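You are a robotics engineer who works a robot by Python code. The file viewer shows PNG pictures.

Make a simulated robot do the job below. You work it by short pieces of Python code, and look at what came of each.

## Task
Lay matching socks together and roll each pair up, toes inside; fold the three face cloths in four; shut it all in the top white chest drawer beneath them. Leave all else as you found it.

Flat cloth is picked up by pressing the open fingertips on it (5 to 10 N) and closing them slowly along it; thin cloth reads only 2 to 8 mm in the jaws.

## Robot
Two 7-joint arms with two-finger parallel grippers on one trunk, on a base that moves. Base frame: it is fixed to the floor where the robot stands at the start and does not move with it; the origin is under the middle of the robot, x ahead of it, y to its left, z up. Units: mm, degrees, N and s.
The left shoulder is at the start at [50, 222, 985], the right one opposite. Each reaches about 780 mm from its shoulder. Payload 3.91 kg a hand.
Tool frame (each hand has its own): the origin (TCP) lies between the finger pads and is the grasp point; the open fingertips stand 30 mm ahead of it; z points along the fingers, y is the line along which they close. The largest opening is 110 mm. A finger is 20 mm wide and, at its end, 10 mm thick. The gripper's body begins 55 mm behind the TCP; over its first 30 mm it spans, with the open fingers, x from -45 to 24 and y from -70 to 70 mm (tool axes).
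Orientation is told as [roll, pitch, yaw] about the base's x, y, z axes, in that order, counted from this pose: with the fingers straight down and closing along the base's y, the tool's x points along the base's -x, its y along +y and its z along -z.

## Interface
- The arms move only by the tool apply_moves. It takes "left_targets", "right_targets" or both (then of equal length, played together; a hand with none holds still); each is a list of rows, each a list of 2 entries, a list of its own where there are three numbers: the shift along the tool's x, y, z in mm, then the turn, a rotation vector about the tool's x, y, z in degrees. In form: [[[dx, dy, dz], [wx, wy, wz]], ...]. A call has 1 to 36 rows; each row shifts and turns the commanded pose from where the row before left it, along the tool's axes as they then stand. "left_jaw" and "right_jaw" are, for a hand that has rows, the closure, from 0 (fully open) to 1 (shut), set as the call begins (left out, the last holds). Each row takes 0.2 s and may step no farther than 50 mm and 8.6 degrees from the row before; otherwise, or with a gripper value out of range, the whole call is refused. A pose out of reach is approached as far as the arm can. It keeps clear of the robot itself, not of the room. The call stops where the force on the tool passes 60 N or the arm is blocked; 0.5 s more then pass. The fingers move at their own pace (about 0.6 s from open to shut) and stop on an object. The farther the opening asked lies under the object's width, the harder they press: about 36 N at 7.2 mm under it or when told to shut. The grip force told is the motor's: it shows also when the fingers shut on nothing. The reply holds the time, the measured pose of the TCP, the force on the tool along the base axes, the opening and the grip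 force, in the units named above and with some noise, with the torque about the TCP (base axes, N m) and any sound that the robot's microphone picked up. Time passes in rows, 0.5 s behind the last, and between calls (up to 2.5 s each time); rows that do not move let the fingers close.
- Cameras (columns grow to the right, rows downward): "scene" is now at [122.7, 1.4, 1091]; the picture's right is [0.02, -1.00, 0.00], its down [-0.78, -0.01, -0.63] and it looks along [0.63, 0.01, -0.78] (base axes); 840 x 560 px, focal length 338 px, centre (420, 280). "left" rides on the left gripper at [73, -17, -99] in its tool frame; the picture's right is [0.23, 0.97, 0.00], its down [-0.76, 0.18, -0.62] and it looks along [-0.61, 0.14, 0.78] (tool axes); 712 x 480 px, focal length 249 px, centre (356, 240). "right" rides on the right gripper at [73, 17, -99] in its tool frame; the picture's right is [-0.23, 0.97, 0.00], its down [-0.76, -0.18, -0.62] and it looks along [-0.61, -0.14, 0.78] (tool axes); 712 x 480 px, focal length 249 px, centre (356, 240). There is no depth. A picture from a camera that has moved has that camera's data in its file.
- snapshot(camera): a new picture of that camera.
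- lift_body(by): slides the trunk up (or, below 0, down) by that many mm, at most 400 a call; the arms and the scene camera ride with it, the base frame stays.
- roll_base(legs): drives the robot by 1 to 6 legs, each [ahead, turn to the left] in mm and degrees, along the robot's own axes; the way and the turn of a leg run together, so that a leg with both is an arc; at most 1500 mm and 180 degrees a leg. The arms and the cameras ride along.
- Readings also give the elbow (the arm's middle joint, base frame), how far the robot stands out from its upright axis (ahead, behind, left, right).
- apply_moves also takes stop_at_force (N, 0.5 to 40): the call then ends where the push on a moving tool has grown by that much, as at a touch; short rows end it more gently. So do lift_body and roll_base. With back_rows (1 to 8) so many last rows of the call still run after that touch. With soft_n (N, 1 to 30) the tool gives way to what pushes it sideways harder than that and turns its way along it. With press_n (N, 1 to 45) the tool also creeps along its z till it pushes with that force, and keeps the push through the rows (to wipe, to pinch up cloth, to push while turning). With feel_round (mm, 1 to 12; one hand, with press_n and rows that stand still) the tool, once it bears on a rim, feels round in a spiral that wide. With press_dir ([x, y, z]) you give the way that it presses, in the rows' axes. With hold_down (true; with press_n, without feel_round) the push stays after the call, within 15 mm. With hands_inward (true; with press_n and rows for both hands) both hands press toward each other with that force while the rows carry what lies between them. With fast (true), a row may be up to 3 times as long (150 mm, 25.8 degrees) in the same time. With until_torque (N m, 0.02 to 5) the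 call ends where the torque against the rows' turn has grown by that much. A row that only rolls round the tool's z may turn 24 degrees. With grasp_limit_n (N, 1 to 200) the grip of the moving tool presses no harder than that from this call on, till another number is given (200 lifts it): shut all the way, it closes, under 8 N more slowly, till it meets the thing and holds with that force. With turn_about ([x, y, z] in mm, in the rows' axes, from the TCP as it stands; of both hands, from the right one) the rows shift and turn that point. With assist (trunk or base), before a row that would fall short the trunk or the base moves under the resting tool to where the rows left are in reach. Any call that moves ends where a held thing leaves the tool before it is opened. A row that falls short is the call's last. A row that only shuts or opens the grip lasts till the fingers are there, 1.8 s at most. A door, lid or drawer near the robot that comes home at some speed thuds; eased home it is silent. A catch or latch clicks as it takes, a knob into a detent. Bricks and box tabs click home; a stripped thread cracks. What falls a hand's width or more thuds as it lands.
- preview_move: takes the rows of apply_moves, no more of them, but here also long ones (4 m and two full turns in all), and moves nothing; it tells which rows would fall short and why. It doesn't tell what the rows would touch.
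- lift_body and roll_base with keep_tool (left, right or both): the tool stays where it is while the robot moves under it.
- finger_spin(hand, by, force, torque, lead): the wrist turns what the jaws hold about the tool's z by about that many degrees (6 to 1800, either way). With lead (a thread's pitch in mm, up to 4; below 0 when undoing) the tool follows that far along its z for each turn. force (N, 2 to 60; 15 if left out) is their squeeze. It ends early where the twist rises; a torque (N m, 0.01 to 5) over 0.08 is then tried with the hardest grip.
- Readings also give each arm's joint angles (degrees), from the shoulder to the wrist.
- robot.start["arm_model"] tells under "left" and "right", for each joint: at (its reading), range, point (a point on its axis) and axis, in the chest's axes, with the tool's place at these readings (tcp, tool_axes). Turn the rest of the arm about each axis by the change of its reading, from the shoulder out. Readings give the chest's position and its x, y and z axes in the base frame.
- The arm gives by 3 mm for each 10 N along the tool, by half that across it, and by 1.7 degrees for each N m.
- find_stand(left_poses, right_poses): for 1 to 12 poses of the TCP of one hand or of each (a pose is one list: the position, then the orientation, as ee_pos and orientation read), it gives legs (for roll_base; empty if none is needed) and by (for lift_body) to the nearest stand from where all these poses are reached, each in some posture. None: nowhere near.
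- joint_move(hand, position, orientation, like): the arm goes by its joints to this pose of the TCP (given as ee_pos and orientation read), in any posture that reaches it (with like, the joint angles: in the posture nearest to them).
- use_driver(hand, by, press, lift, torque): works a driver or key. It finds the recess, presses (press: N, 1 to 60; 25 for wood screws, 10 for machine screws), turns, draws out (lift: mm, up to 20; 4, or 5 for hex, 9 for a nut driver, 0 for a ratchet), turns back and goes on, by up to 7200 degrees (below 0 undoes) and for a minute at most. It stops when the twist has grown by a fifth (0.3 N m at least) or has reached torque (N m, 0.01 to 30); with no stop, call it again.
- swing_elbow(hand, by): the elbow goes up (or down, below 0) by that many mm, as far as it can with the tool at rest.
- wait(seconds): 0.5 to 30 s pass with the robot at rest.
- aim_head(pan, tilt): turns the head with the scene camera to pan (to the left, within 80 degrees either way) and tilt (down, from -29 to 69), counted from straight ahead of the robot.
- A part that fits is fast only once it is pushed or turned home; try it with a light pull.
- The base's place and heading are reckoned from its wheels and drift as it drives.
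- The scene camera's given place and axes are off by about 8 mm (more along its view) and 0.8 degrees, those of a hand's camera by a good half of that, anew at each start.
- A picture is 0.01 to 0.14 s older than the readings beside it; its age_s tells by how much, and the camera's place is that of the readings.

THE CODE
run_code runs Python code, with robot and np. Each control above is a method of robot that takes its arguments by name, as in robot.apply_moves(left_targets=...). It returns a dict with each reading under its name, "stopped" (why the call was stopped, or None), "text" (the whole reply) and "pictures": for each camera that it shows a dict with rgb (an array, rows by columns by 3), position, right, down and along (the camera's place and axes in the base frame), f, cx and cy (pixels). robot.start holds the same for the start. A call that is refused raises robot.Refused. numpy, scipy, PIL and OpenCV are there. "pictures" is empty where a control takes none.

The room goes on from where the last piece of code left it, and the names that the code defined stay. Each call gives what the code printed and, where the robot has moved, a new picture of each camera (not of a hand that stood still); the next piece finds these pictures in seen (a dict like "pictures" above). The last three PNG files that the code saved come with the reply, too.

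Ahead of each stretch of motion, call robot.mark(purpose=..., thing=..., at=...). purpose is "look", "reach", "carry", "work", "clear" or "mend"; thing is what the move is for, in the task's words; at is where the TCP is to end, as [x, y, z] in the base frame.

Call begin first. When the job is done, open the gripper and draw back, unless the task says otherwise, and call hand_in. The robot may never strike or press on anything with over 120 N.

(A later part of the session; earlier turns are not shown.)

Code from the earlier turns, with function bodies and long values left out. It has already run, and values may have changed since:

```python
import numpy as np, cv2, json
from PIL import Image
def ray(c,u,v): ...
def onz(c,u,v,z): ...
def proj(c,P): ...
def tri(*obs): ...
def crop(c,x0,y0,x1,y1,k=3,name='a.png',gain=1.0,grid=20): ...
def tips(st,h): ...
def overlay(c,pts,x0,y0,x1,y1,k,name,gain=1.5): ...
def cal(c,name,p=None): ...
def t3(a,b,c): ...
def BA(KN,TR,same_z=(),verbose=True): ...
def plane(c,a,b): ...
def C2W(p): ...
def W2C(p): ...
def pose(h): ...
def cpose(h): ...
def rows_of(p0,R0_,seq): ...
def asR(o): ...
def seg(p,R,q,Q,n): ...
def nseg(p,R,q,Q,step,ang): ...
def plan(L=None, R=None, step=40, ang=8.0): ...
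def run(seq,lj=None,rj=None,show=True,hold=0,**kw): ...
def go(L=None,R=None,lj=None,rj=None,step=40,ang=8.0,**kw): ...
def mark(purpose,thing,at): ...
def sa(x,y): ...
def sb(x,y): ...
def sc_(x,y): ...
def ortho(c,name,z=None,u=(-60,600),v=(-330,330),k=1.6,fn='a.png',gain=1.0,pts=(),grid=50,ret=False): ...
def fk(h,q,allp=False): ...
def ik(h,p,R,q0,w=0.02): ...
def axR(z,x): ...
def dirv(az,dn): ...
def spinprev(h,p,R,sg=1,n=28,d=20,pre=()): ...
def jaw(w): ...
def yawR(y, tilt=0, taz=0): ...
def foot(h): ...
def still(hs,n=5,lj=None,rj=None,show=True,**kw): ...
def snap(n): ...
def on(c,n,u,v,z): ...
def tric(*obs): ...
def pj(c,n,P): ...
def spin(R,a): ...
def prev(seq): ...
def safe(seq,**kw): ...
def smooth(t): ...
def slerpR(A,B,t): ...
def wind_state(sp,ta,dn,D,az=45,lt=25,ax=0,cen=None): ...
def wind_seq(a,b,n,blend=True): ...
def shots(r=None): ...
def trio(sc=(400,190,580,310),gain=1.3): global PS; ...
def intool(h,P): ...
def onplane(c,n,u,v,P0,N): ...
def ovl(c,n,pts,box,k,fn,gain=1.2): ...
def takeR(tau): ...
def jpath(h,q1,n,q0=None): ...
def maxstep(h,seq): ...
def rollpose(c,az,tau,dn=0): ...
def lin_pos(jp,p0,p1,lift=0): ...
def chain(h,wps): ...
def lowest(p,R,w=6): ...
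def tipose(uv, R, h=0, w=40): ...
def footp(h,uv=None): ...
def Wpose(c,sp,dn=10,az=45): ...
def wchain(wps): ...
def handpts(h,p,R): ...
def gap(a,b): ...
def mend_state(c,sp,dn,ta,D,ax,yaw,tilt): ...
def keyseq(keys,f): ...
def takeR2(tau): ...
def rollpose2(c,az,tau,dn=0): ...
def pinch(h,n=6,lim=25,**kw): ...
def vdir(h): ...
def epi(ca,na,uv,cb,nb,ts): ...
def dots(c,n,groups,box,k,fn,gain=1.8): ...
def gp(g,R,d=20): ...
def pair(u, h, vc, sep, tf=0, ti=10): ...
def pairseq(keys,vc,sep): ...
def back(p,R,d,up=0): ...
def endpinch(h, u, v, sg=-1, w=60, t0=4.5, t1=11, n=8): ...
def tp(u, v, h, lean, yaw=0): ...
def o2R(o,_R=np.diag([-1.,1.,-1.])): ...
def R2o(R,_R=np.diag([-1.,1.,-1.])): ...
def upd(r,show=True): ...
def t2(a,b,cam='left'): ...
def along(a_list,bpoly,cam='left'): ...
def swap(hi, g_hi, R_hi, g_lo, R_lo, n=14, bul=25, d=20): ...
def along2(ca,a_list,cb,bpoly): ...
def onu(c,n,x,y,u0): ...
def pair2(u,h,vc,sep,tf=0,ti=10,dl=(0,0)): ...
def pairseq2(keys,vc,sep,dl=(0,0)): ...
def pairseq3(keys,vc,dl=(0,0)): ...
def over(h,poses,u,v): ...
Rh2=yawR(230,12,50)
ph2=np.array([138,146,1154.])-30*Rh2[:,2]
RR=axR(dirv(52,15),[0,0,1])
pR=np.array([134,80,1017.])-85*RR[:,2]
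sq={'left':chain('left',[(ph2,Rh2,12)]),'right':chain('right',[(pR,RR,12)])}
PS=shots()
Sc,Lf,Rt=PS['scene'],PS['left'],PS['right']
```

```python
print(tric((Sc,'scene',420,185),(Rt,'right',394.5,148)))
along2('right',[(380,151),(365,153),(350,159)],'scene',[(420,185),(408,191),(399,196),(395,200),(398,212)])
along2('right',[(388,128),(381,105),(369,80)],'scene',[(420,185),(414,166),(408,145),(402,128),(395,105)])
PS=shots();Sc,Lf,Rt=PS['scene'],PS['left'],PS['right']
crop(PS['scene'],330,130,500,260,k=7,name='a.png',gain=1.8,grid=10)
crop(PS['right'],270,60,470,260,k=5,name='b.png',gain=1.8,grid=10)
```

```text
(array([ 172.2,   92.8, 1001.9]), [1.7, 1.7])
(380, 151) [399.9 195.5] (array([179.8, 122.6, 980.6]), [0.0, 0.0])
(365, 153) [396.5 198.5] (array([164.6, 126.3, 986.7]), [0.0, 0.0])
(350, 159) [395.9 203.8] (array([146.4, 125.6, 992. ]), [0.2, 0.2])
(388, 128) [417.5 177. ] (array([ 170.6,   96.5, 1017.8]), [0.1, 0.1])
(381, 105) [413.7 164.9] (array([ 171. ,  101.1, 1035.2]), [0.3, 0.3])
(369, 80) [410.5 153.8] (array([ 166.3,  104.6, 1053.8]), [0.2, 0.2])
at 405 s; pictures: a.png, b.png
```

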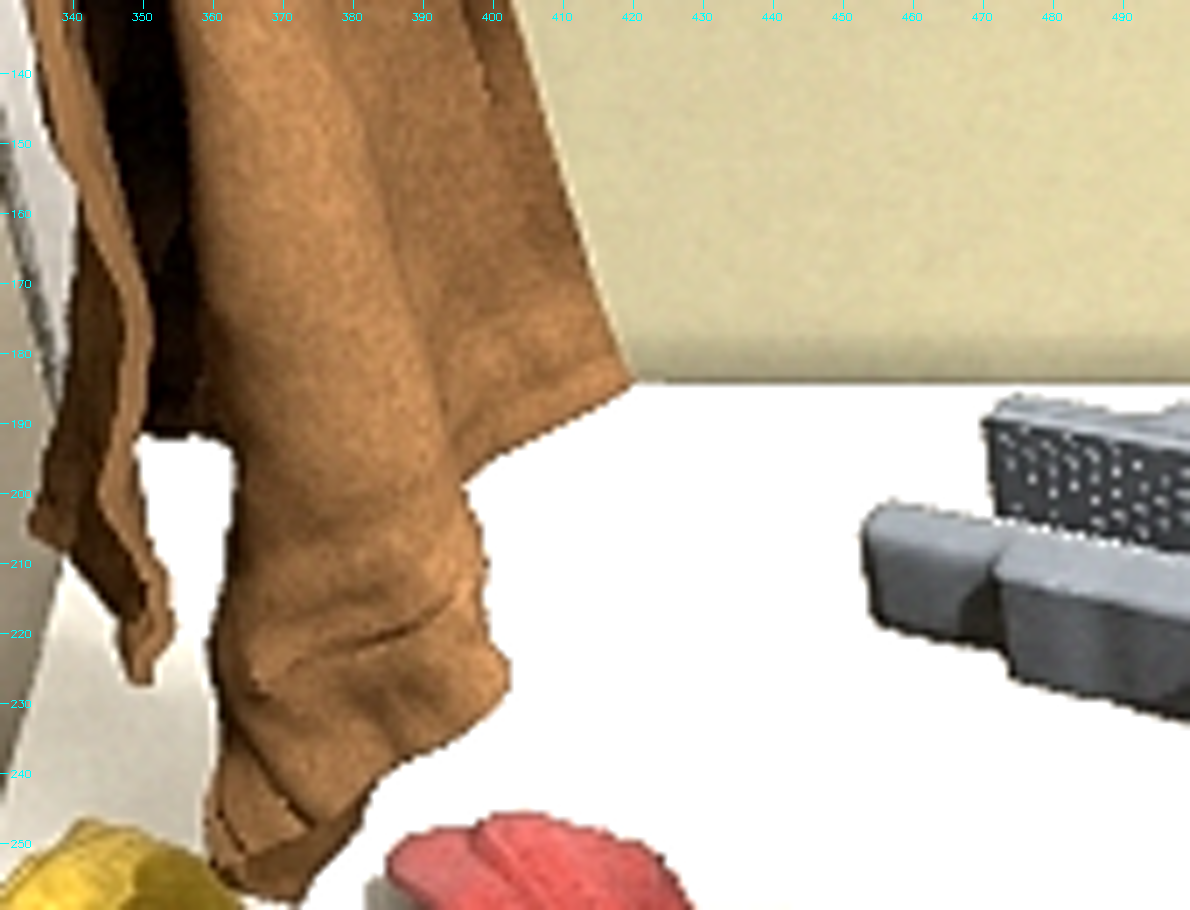

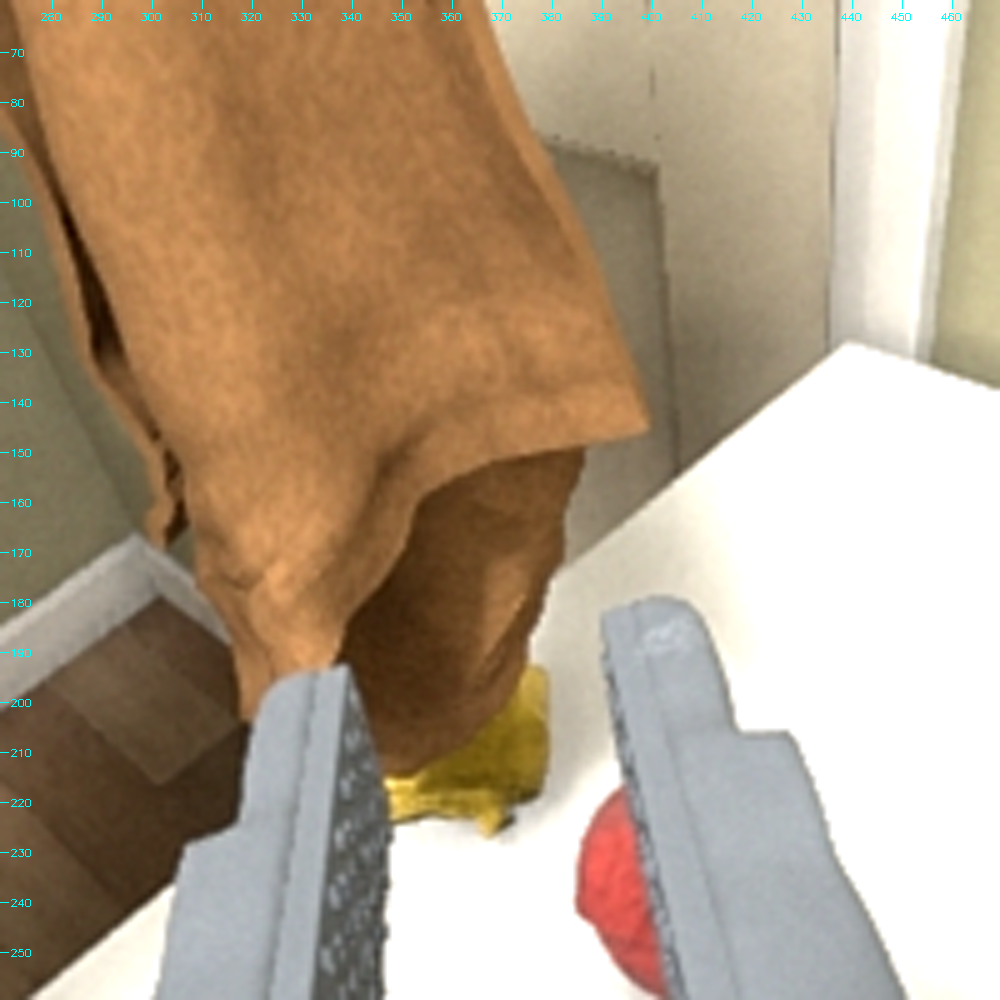

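```python
Rh2=yawR(195,12,15);ph2=np.array([138,146,1154.])-30*Rh2[:,2]
RR=axR(dirv(90,14),[0,0,1]);pR=np.array([137,84,1017.])-75*RR[:,2]
sq={'left':chain('left',[(ph2,Rh2,10)]),'right':chain('right',[(pR,RR,10)])}
print(pR,min(gap(a,b) for a,b in zip(sq['left'],sq['right'])))
mark('reach','brown face cloth',pR)
safe(sq,hold=3)
```

```text
[ 137.    11.2 1035.1] 121.4051048858165
t 407.3 stopped None
  left c [ 131.8  144.5 1183.1] o [   0.1   12.1 -164.9] F [2.2, -2.2, -1.1] open 12.0 gf 21.0 q [119, 19, -94, 81, -75, 97, 77]
  right c [ 137.    11.  1034.8] o [ -0.7  75.9 -90.7] F [-1.3, 0.5, -0.7] open 26.4 gf 0.1 q [89, 46, -106, 88, -4, 46, -100]
at 407 s; pictures: scene, right, left
```

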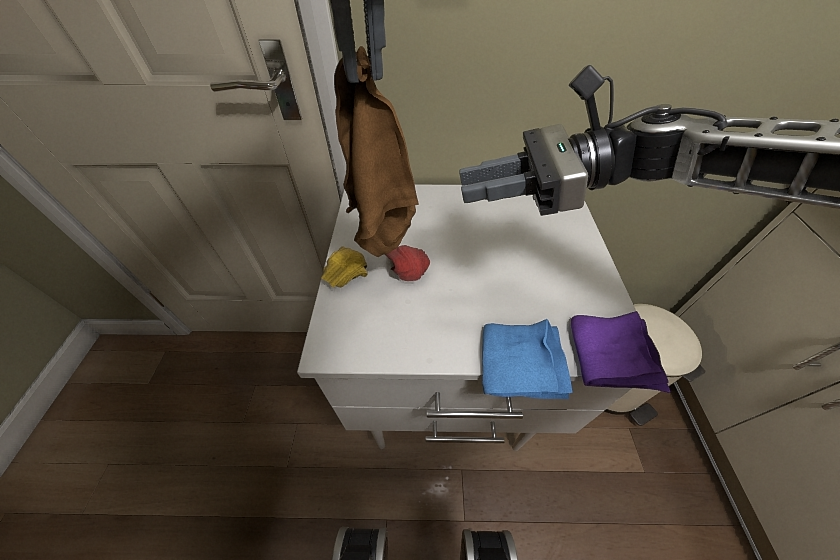

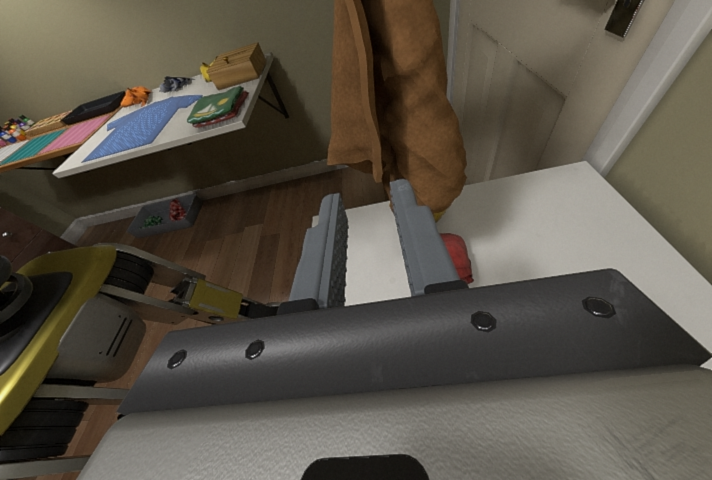

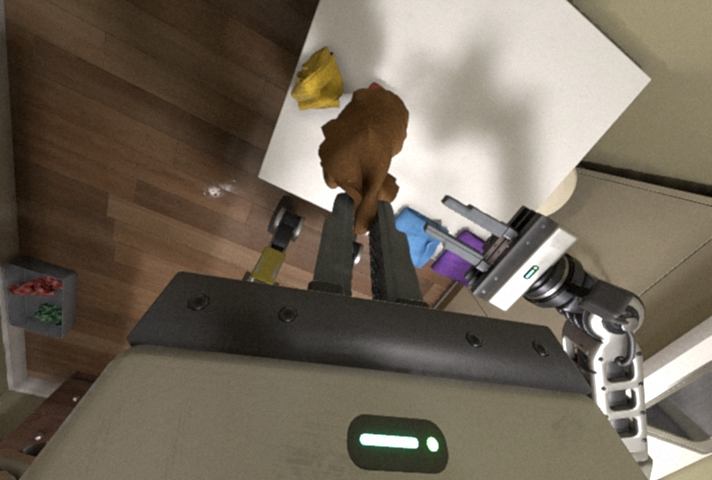

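```python
PS=shots();Sc,Lf,Rt=PS['scene'],PS['left'],PS['right']
crop(PS['scene'],330,130,500,260,k=7,name='a.png',gain=1.8,grid=10)
crop(PS['right'],270,60,470,260,k=5,name='b.png',gain=1.8,grid=10)
```

```text
at 408 s; pictures: a.png, b.png
```

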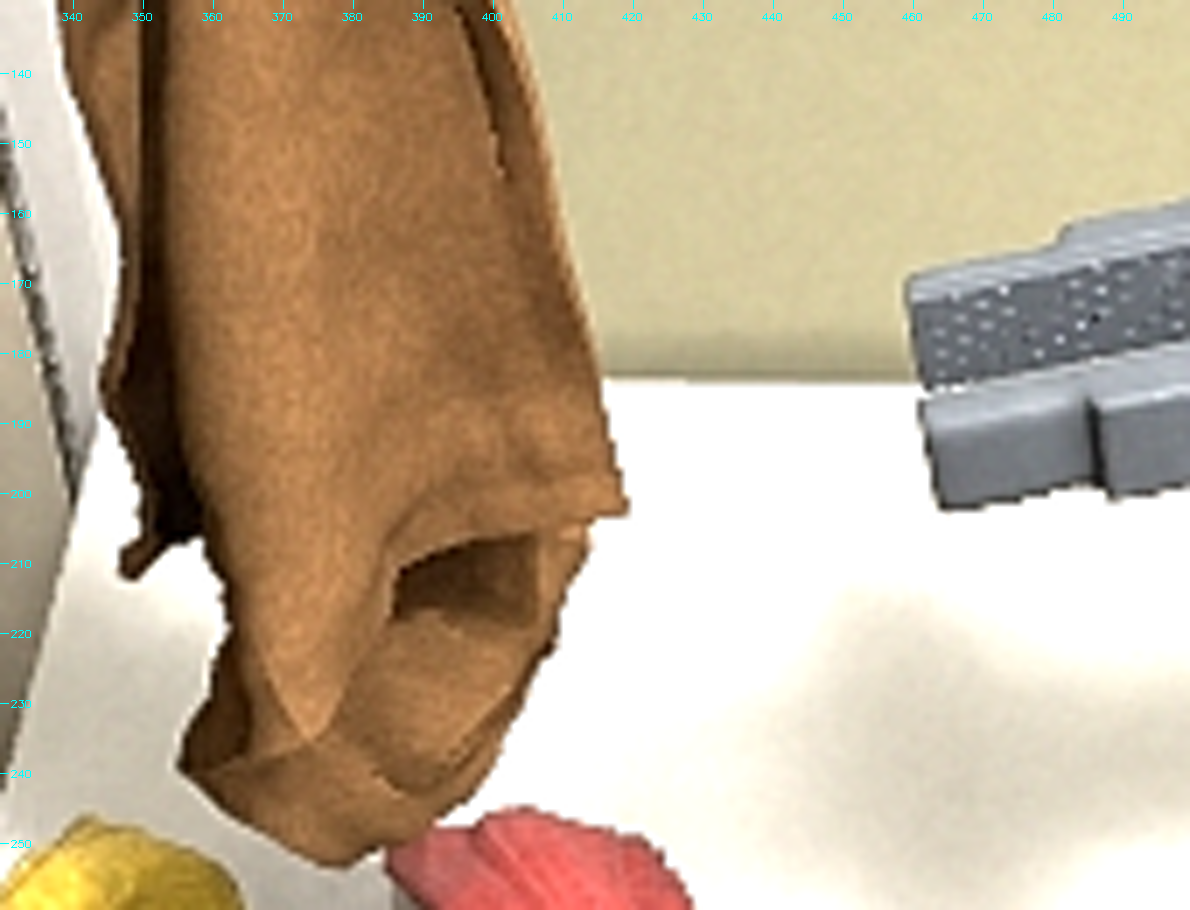

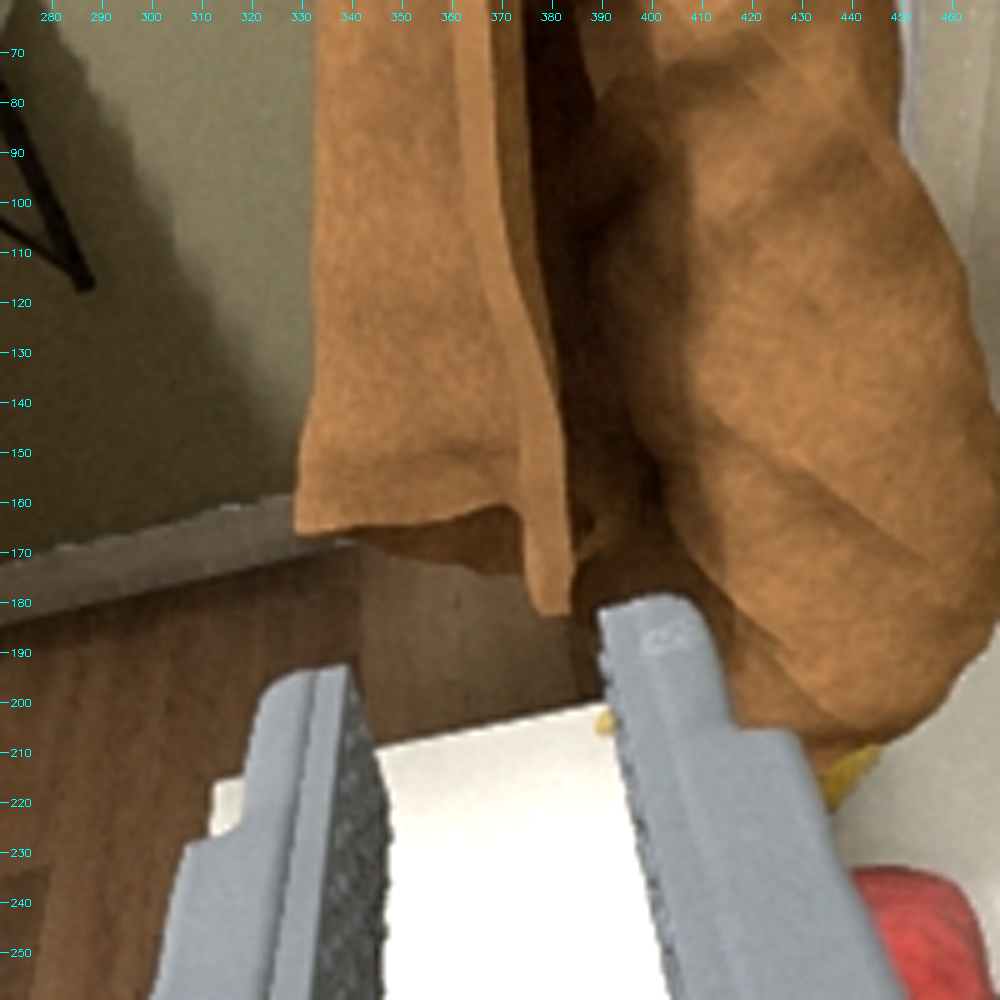

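```python
P,e=tric((Sc,'scene',419,202.5),(Rt,'right',380,182));q=intool('right',P);print(P,e,q)
along2('right',[(378,150),(372,120)],'scene',[(419,202.5),(416,187),(412,170),(408,150)])
p,R=cpose('right')
assert abs(q[1])<16 and 55<q[2]<105 and -30<q[0]<0
pg=p+R@np.array([q[0]+14,q[1]-2,q[2]-2])
mark('reach','brown face cloth',pg)
safe({'right':chain('right',[(pg-40*R[:,2],R,2),(pg,R,4)])},rj=jaw(21))
PS=shots();crop(PS['right'],280,100,460,300,k=5,name='b.png',gain=1.8,grid=10)
crop(PS['scene'],330,130,500,260,k=7,name='a.png',gain=1.8,grid=10)
```

```text
[143.5  93.6 994.7] [0.9, 0.9] [-18.7   6.7  89.9]
(378, 150) [416. 187.] (array([ 145.9,   97.9, 1018.8]), [0.2, 0.2])
(372, 120) [412.6 172.7] (array([ 145.8,  101.6, 1039.6]), [0.1, 0.1])
t 409.5 stopped None
  left c [ 131.8  144.4 1183. ] o [   0.    12.1 -164.8] F [1.0, -1.6, -0.2] open 12.0 gf 20.6 q [119, 19, -94, 81, -75, 96, 77]
  right c [ 141.1   95.3 1009. ] o [ -0.8  75.9 -90.8] F [-0.9, -0.4, -1.9] open 21.4 gf 0.1 q [84, 33, -105, 84, -3, 37, -101]
at 410 s; pictures: scene, right, b.png, a.png
```

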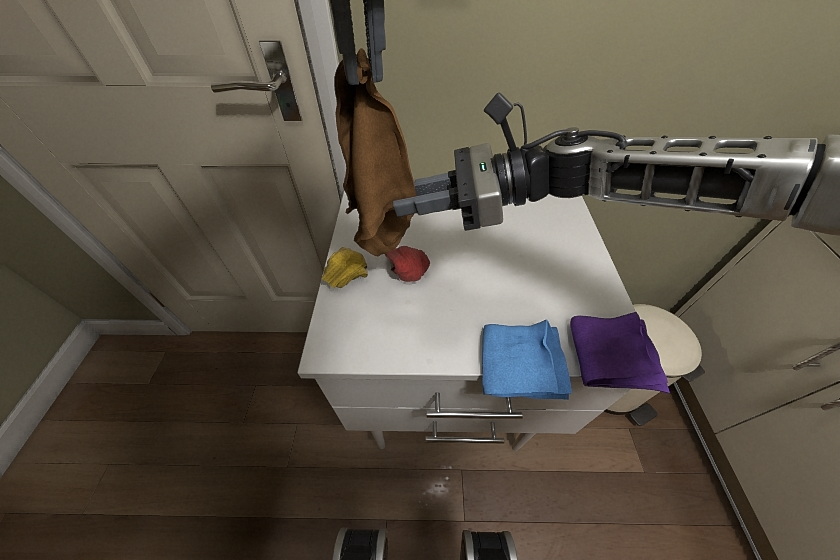

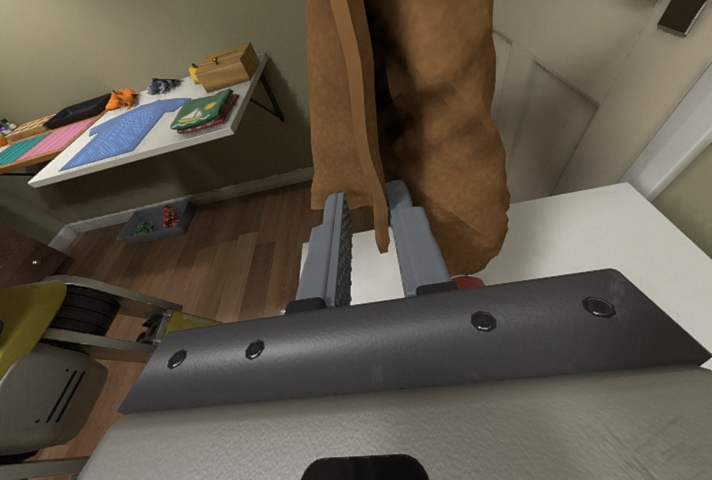

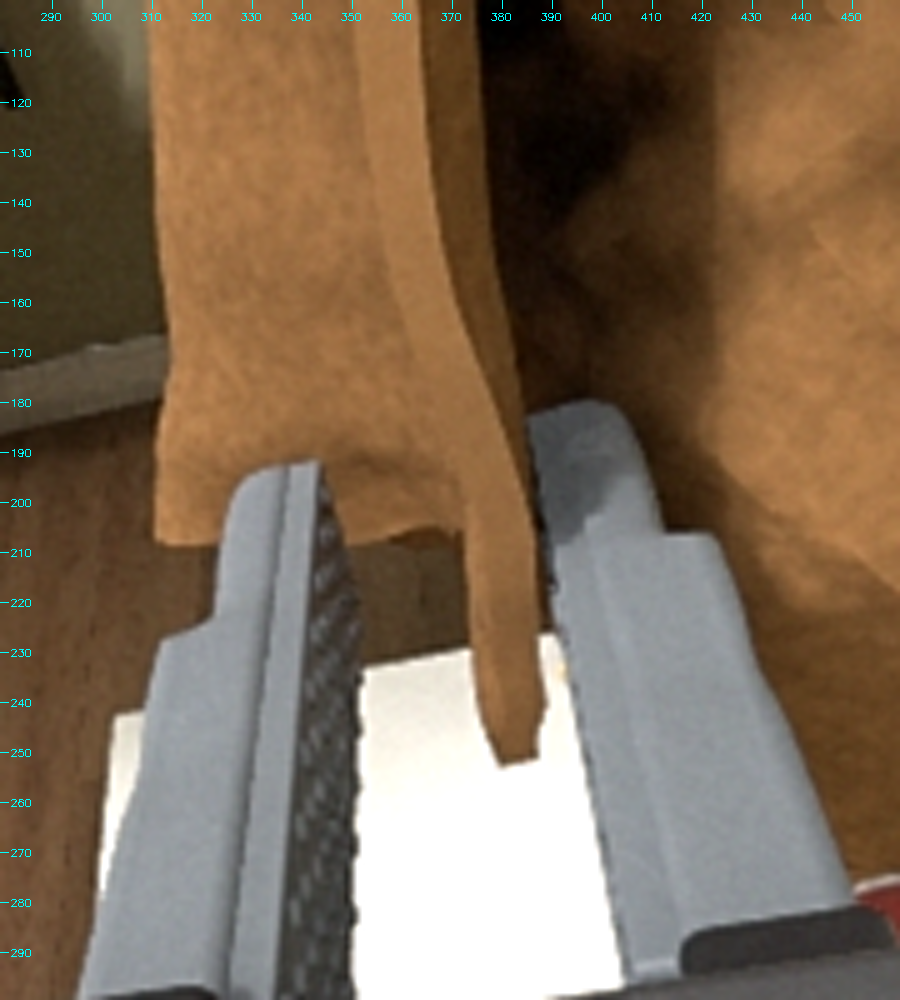

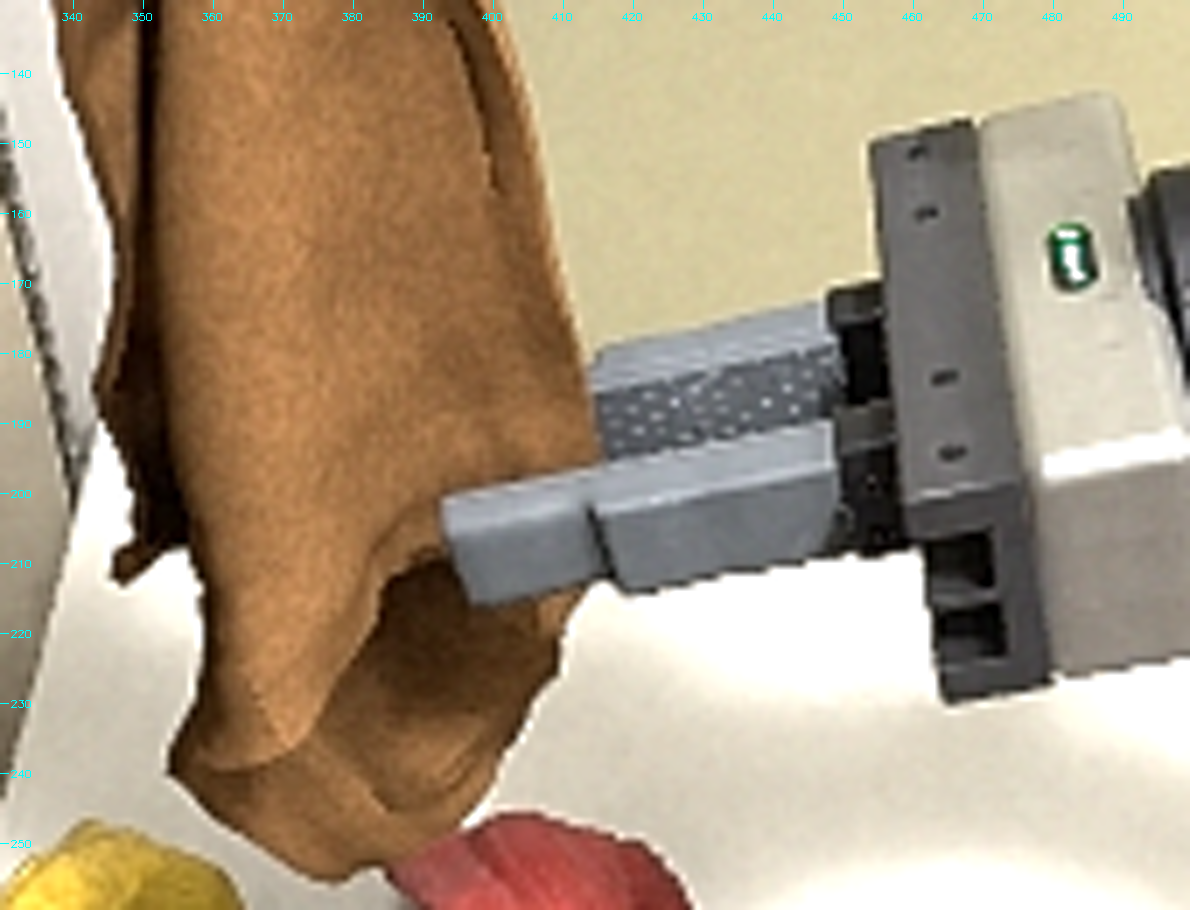

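```python
r=still(['right'],4,rj=1,grasp_limit_n=25)
RRh=yawR(-200,25,150);RLw=axR(dirv(-60,10),[0,0,1])
for f,glo in[(.6,(175,140,1052)),(.75,(175,140,1052)),(.75,(160,160,1060))]:
    RLlo=slerpR(cpose('left')[1],RLw,f)
    sq=swap('right',(108,55,1150),RRh,np.array(glo,float),RLlo,n=20,bul=15)
    print(R2o(RLlo),maxstep('right',sq['right']),maxstep('left',sq['left']),[int(gap(a,b)) for a,b in zip(sq['left'],sq['right'])],prev(sq))
```

```text
t 411.7 stopped None
  left c [ 131.7  144.5 1183.1] o [   0.1   12.1 -164.8] F [0.9, -1.6, -0.2] open 12.0 gf 21.2 q [119, 19, -94, 81, -75, 96, 77]
  right c [ 141.1   95.7 1008.9] o [ -0.7  75.9 -90.8] F [-0.9, -0.3, -1.7] open 3.1 gf 22.1 q [84, 33, -105, 84, -3, 37, -101]
[ 18.7  51.9 164.4] (np.float64(12.030386674018507), np.float64(6.724354789849135)) (np.float64(10.1836640339347), np.float64(2.9329410168070322)) [91, 96, 102, 99, 98, 98, 90, 78, 69, 64, 65, 65, 63, 59, 59, 62, 58, 53, 45, 40] True
[ 19.4  62.8 155.2] (np.float64(12.030386674018507), np.float64(6.724354789849135)) (np.float64(10.2575903467916), np.float64(3.6661762710087804)) [91, 96, 102, 102, 101, 102, 90, 80, 73, 73, 73, 71, 68, 68, 73, 76, 71, 64, 62, 63] True
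[ 19.4  62.8 155.2] (np.float64(11.604006527813677), np.float64(6.724354789849135)) (np.float64(9.650055883771941), np.float64(3.6661762710087804)) [92, 98, 104, 108, 110, 104, 93, 85, 82, 81, 80, 78, 76, 79, 83, 89, 89, 84, 81, 82] True
at 412 s; pictures: scene, right
```

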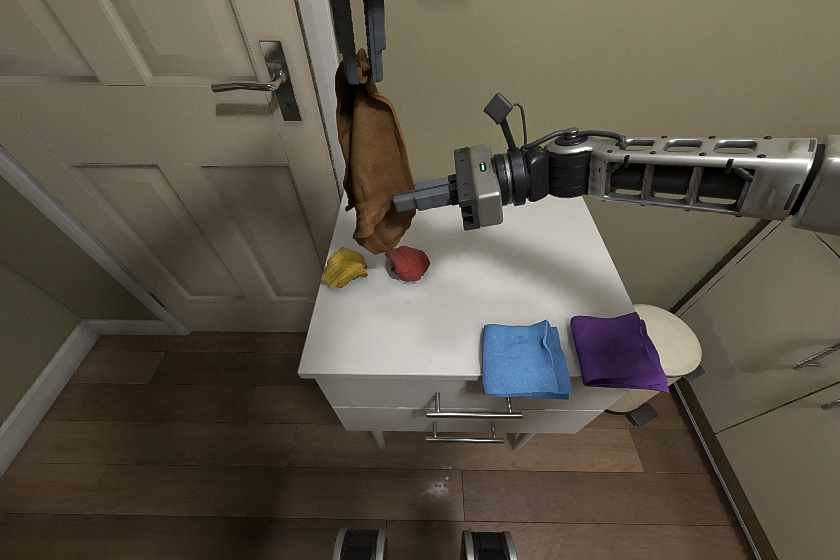

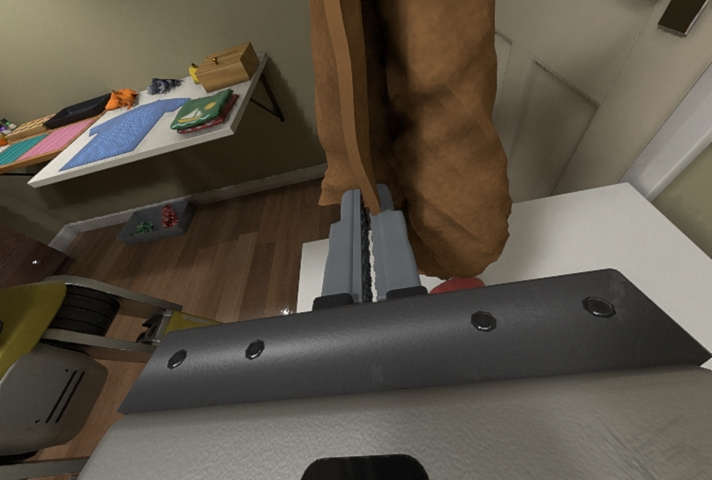

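```python
RLlo=slerpR(cpose('left')[1],RLw,.75)
sq=swap('right',(108,55,1150),RRh,np.array([160,160,1060.]),RLlo,n=20,bul=15)
mark('carry','brown face cloth',sq['right'][-1][0])
safe(sq,show=False)
p,R=cpose('left');RLw=axR(dirv(-62,15),[0,0,1]);pLw=np.array([105,215,1000.])
sq={'left':chain('left',[(p,R,2),(p-50*R[:,2]+[0,0,-15],slerpR(R,RLw,.4),4),(pLw,RLw,5)])}
mark('reach','brown face cloth',pLw)
safe(sq,lj=jaw(28))
```

```text
t 424.6 stopped None
  left c [105.1 216.4 999.6] o [  1.3  74.7 119.5] F [2.2, -1.1, 0.1] open 28.3 gf 0.1 q [53, 68, -72, 115, -44, 16, -68]
  right c [ 115.5   50.1 1168.4] o [ -4.8 -24.4 161.3] F [0.3, -0.9, -1.8] open 3.1 gf 22.5 q [126, 5, -128, 55, -18, 97, 57]
at 425 s; pictures: scene, right, left
```

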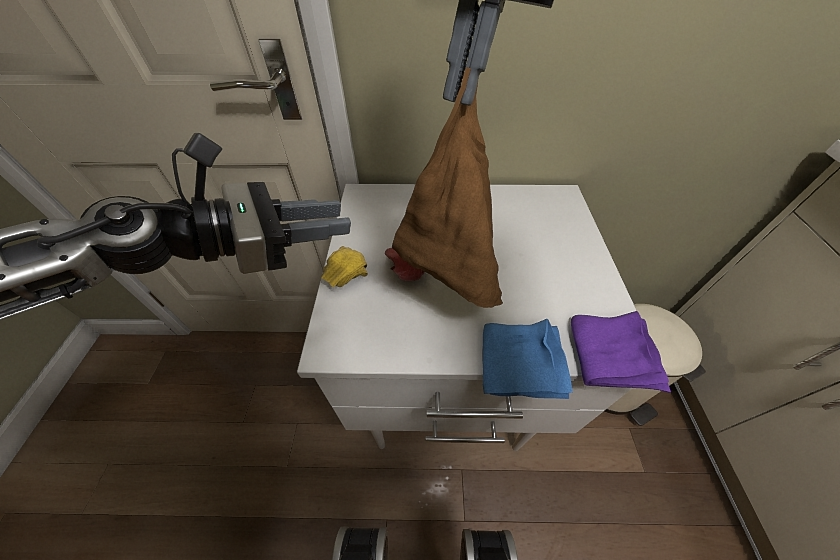

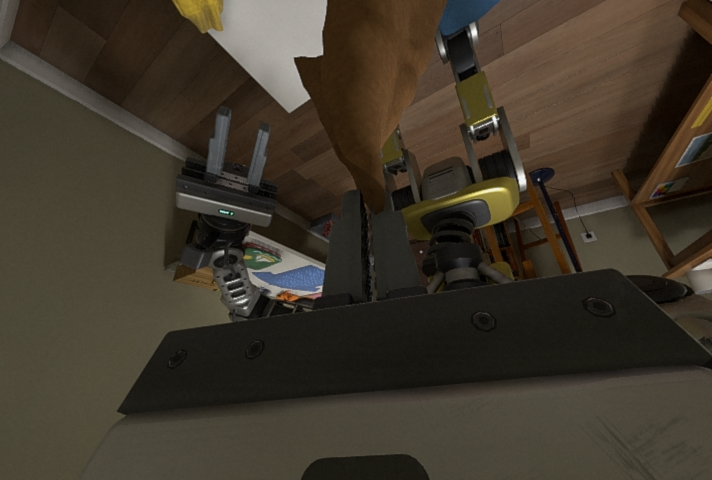

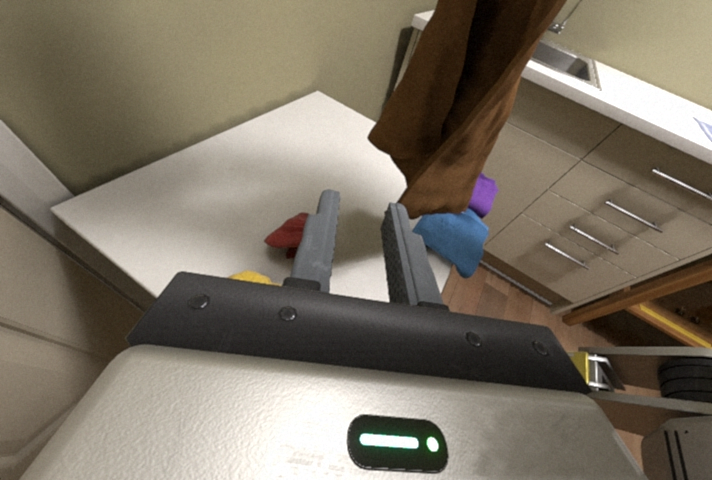

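```python
PS=shots();Sc,Lf,Rt=PS['scene'],PS['left'],PS['right']
crop(PS['scene'],350,60,530,320,k=4,name='a.png',gain=1.8,grid=10)
crop(PS['left'],240,0,480,260,k=4,name='b.png',gain=1.3,grid=10)
crop(PS['right'],220,0,460,230,k=4,name='c.png',gain=2,grid=10)
```

```text
at 426 s; pictures: a.png, b.png, c.png
```

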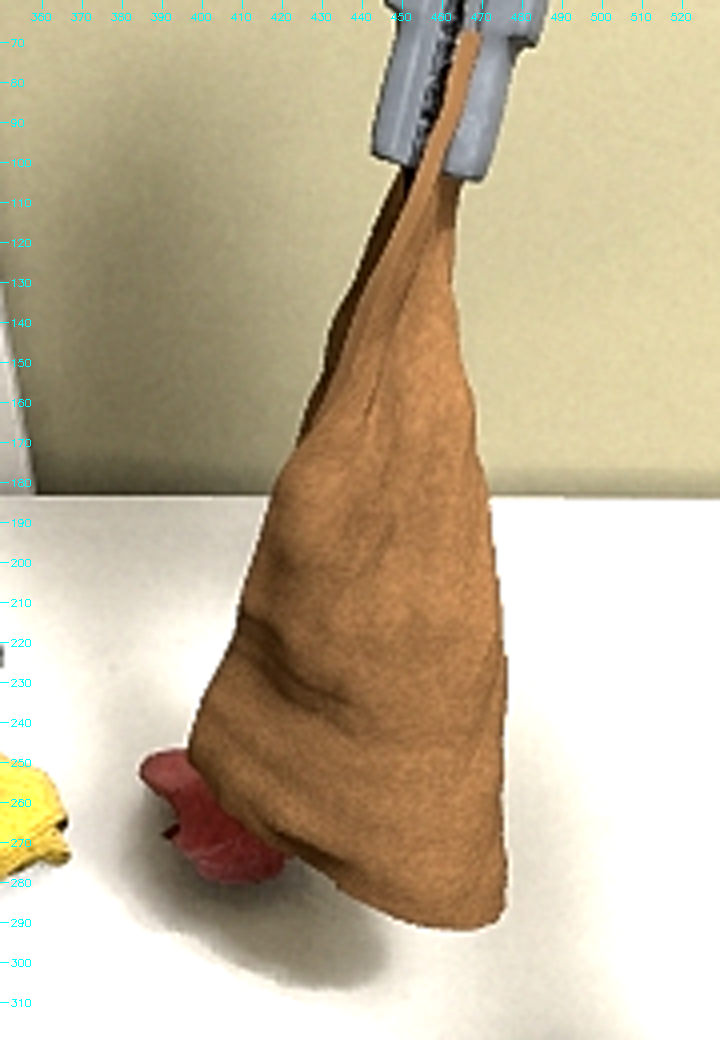

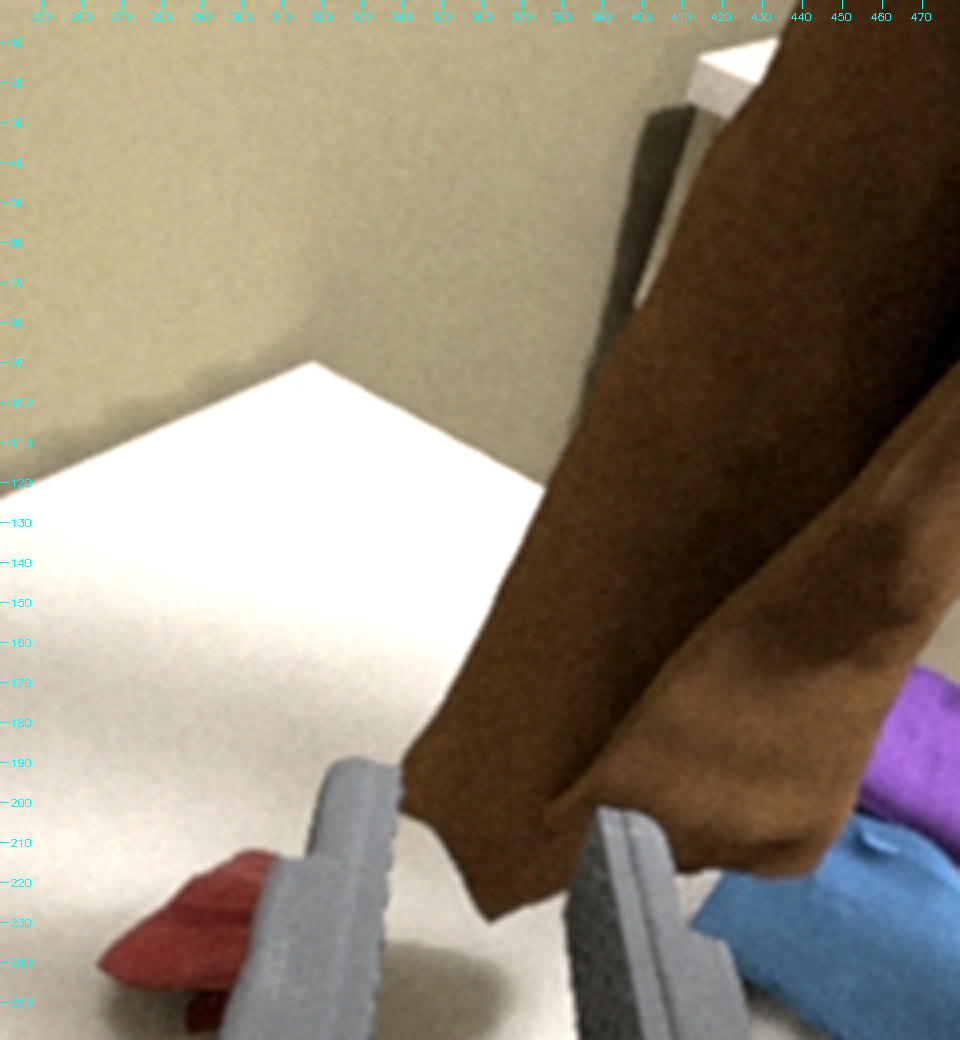

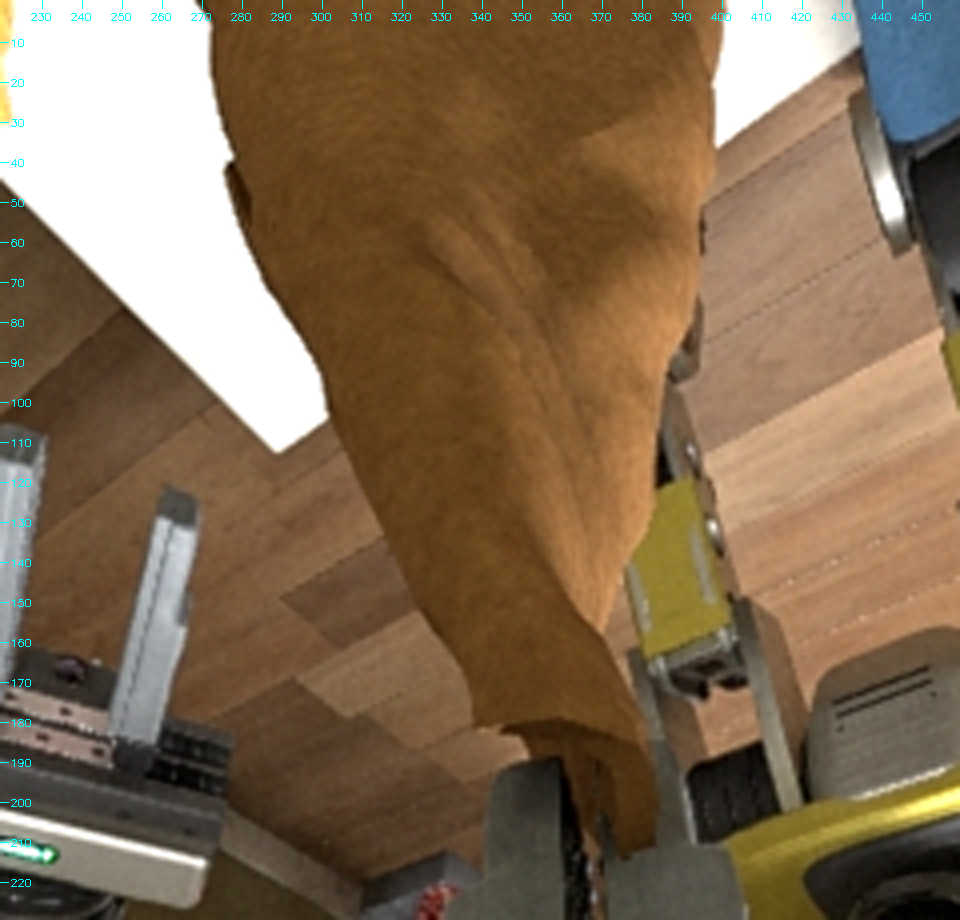

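```python
upd(robot.wait(seconds=3),False)
PS=shots();Sc,Lf,Rt=PS['scene'],PS['left'],PS['right']
crop(PS['scene'],350,60,530,320,k=4,name='a.png',gain=1.8,grid=10)
crop(PS['left'],300,0,560,260,k=4,name='b.png',gain=1.8,grid=10)
crop(PS['right'],220,0,460,230,k=4,name='c.png',gain=2,grid=10)
```

```text
at 432 s; pictures: scene, a.png, b.png, c.png
```

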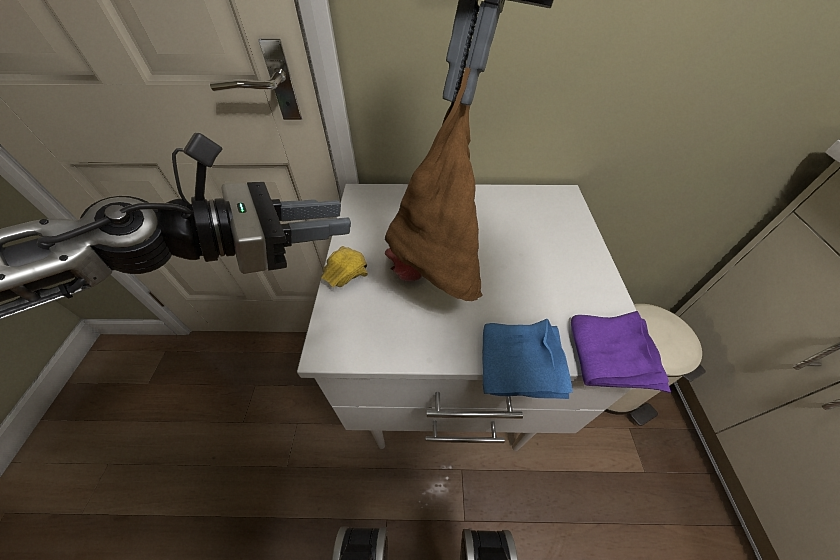

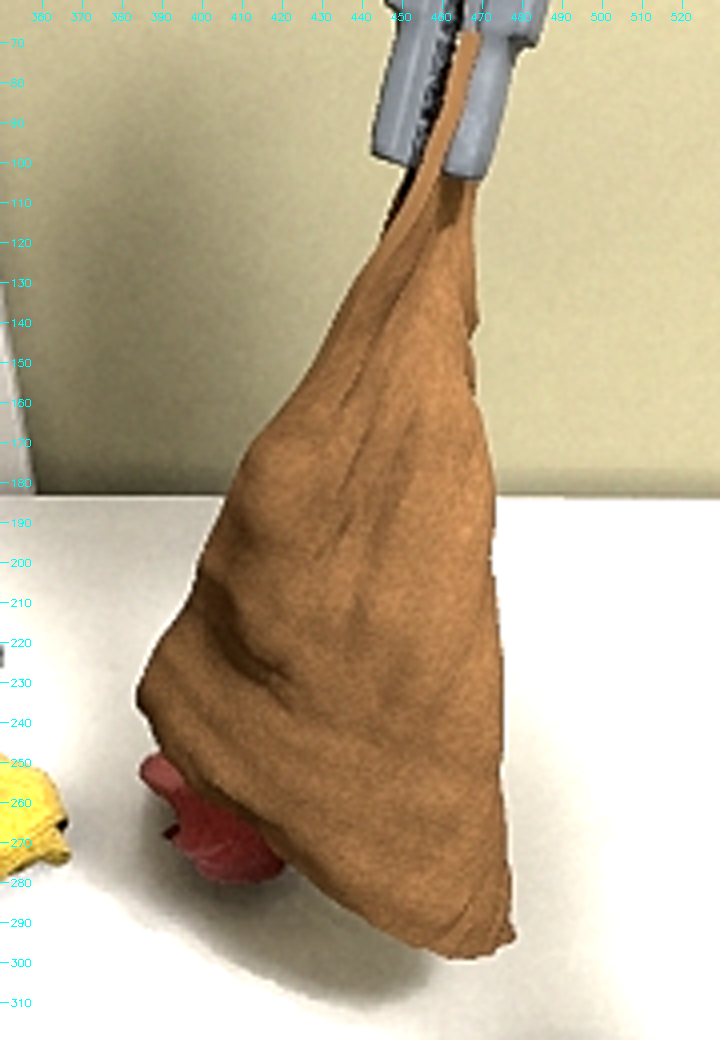

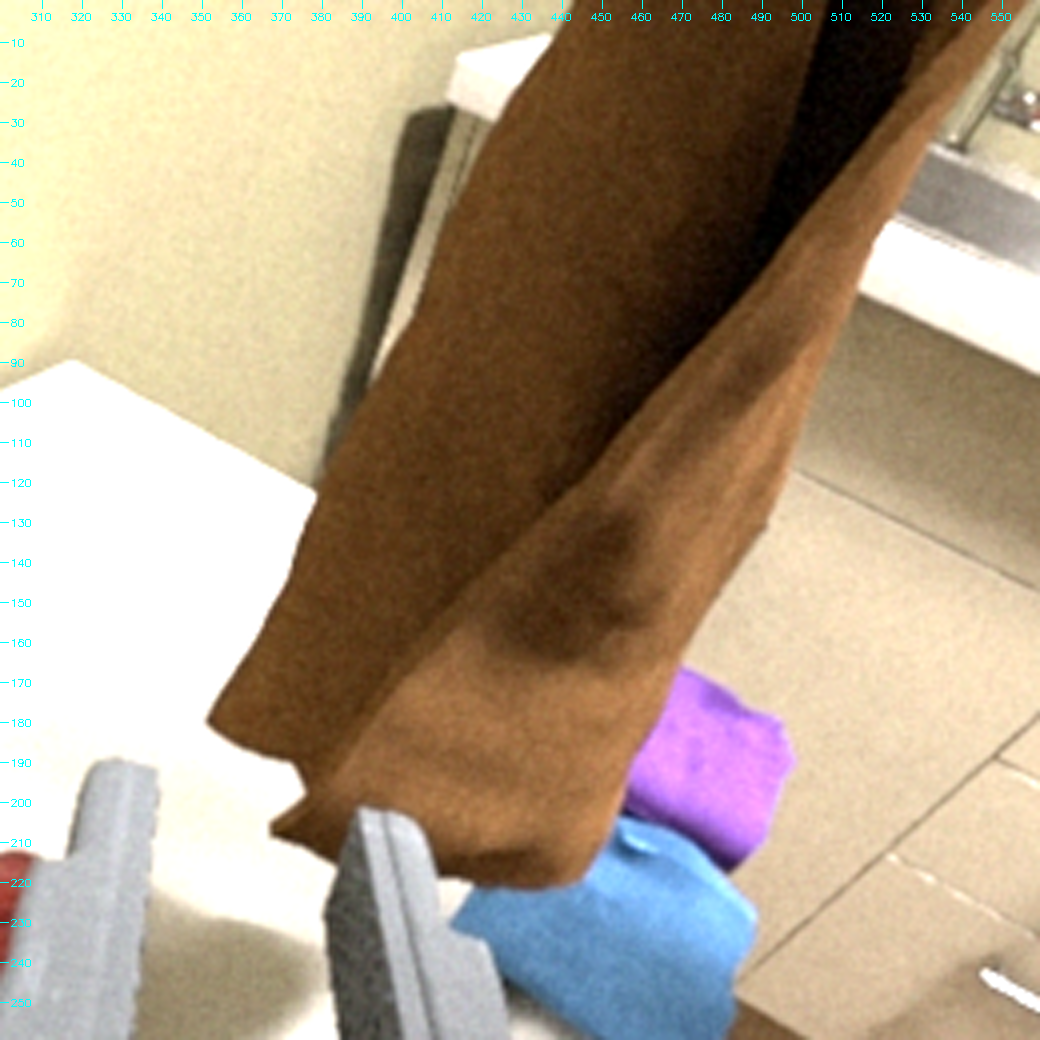

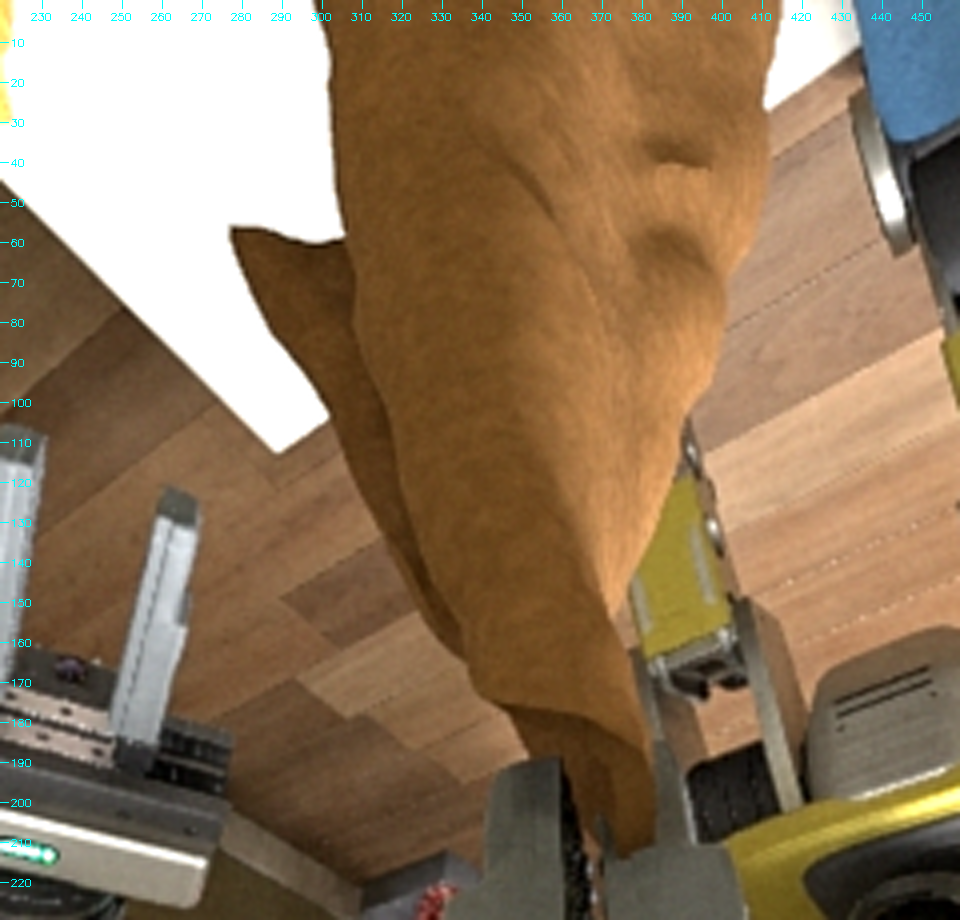

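```python
print('D',tric((Sc,'scene',384,233),(Lf,'left',367,207),(Rt,'right',278,56)))
along2('right',[(299,1),(302,30),(306,60),(315,100)],'left',[(351,179),(365,155),(378,123),(400,83),(420,38),(443,0),(470,-50),(500,-110)])
p,R=cpose('right');g=p+20*R[:,2]
for P in epi(Lf,'left',(351,179),Sc,'scene',[240,260,280,300,320,340]): print(P,np.linalg.norm(P-g).round(),pj(Rt,'right',P),pj(Sc,'scene',P))
fr=[]
for i in range(8):
    upd(robot.wait(seconds=0.5),False);fr.append(snap('left')['rgb'][90:250,310:480])
im=np.concatenate([np.concatenate(fr[:4],1),np.concatenate(fr[4:],1)],0)
Image.fromarray(cv2.resize(np.clip(im*1.6,0,255).astype(np.uint8),None,fx=2,fy=2)).save('a.png')
```

```text
D (array([128.2, 141.9, 951.1]), [2.4, 1.5, 3.4])
(299, 1) [400.  83.] (array([ 160.5,   69.9, 1019.8]), [0.1, 0.1])
(302, 30) [421.2  36. ] (array([ 157.6,   66.8, 1052.3]), [0.1, 0.1])
(306, 60) [440.6   4. ] (array([ 151.9,   67.6, 1071.6]), [0.1, 0.1])
(315, 100) [477.9 -65.8] (array([ 146.8,   63.2, 1102.9]), [0.0, 0.0])
[159.9 119.4 947.5] 219.0 [263.5   3. ] [402.5 221.1]
[165.9 105.1 934.8] 229.0 [271.3 -24.7] [412.5 224.9]
[171.8  90.8 922.1] 239.0 [279.5 -53.9] [421.9 228.6]
[177.8  76.6 909.4] 252.0 [288.2 -84.8] [430.9 232. ]
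[183.7  62.3 896.7] 265.0 [ 297.4 -117.7] [439.5 235.3]
[189.7  48.1 884. ] 278.0 [ 307.2 -152.6] [447.6 238.4]
at 439 s; pictures: scene, a.png
```

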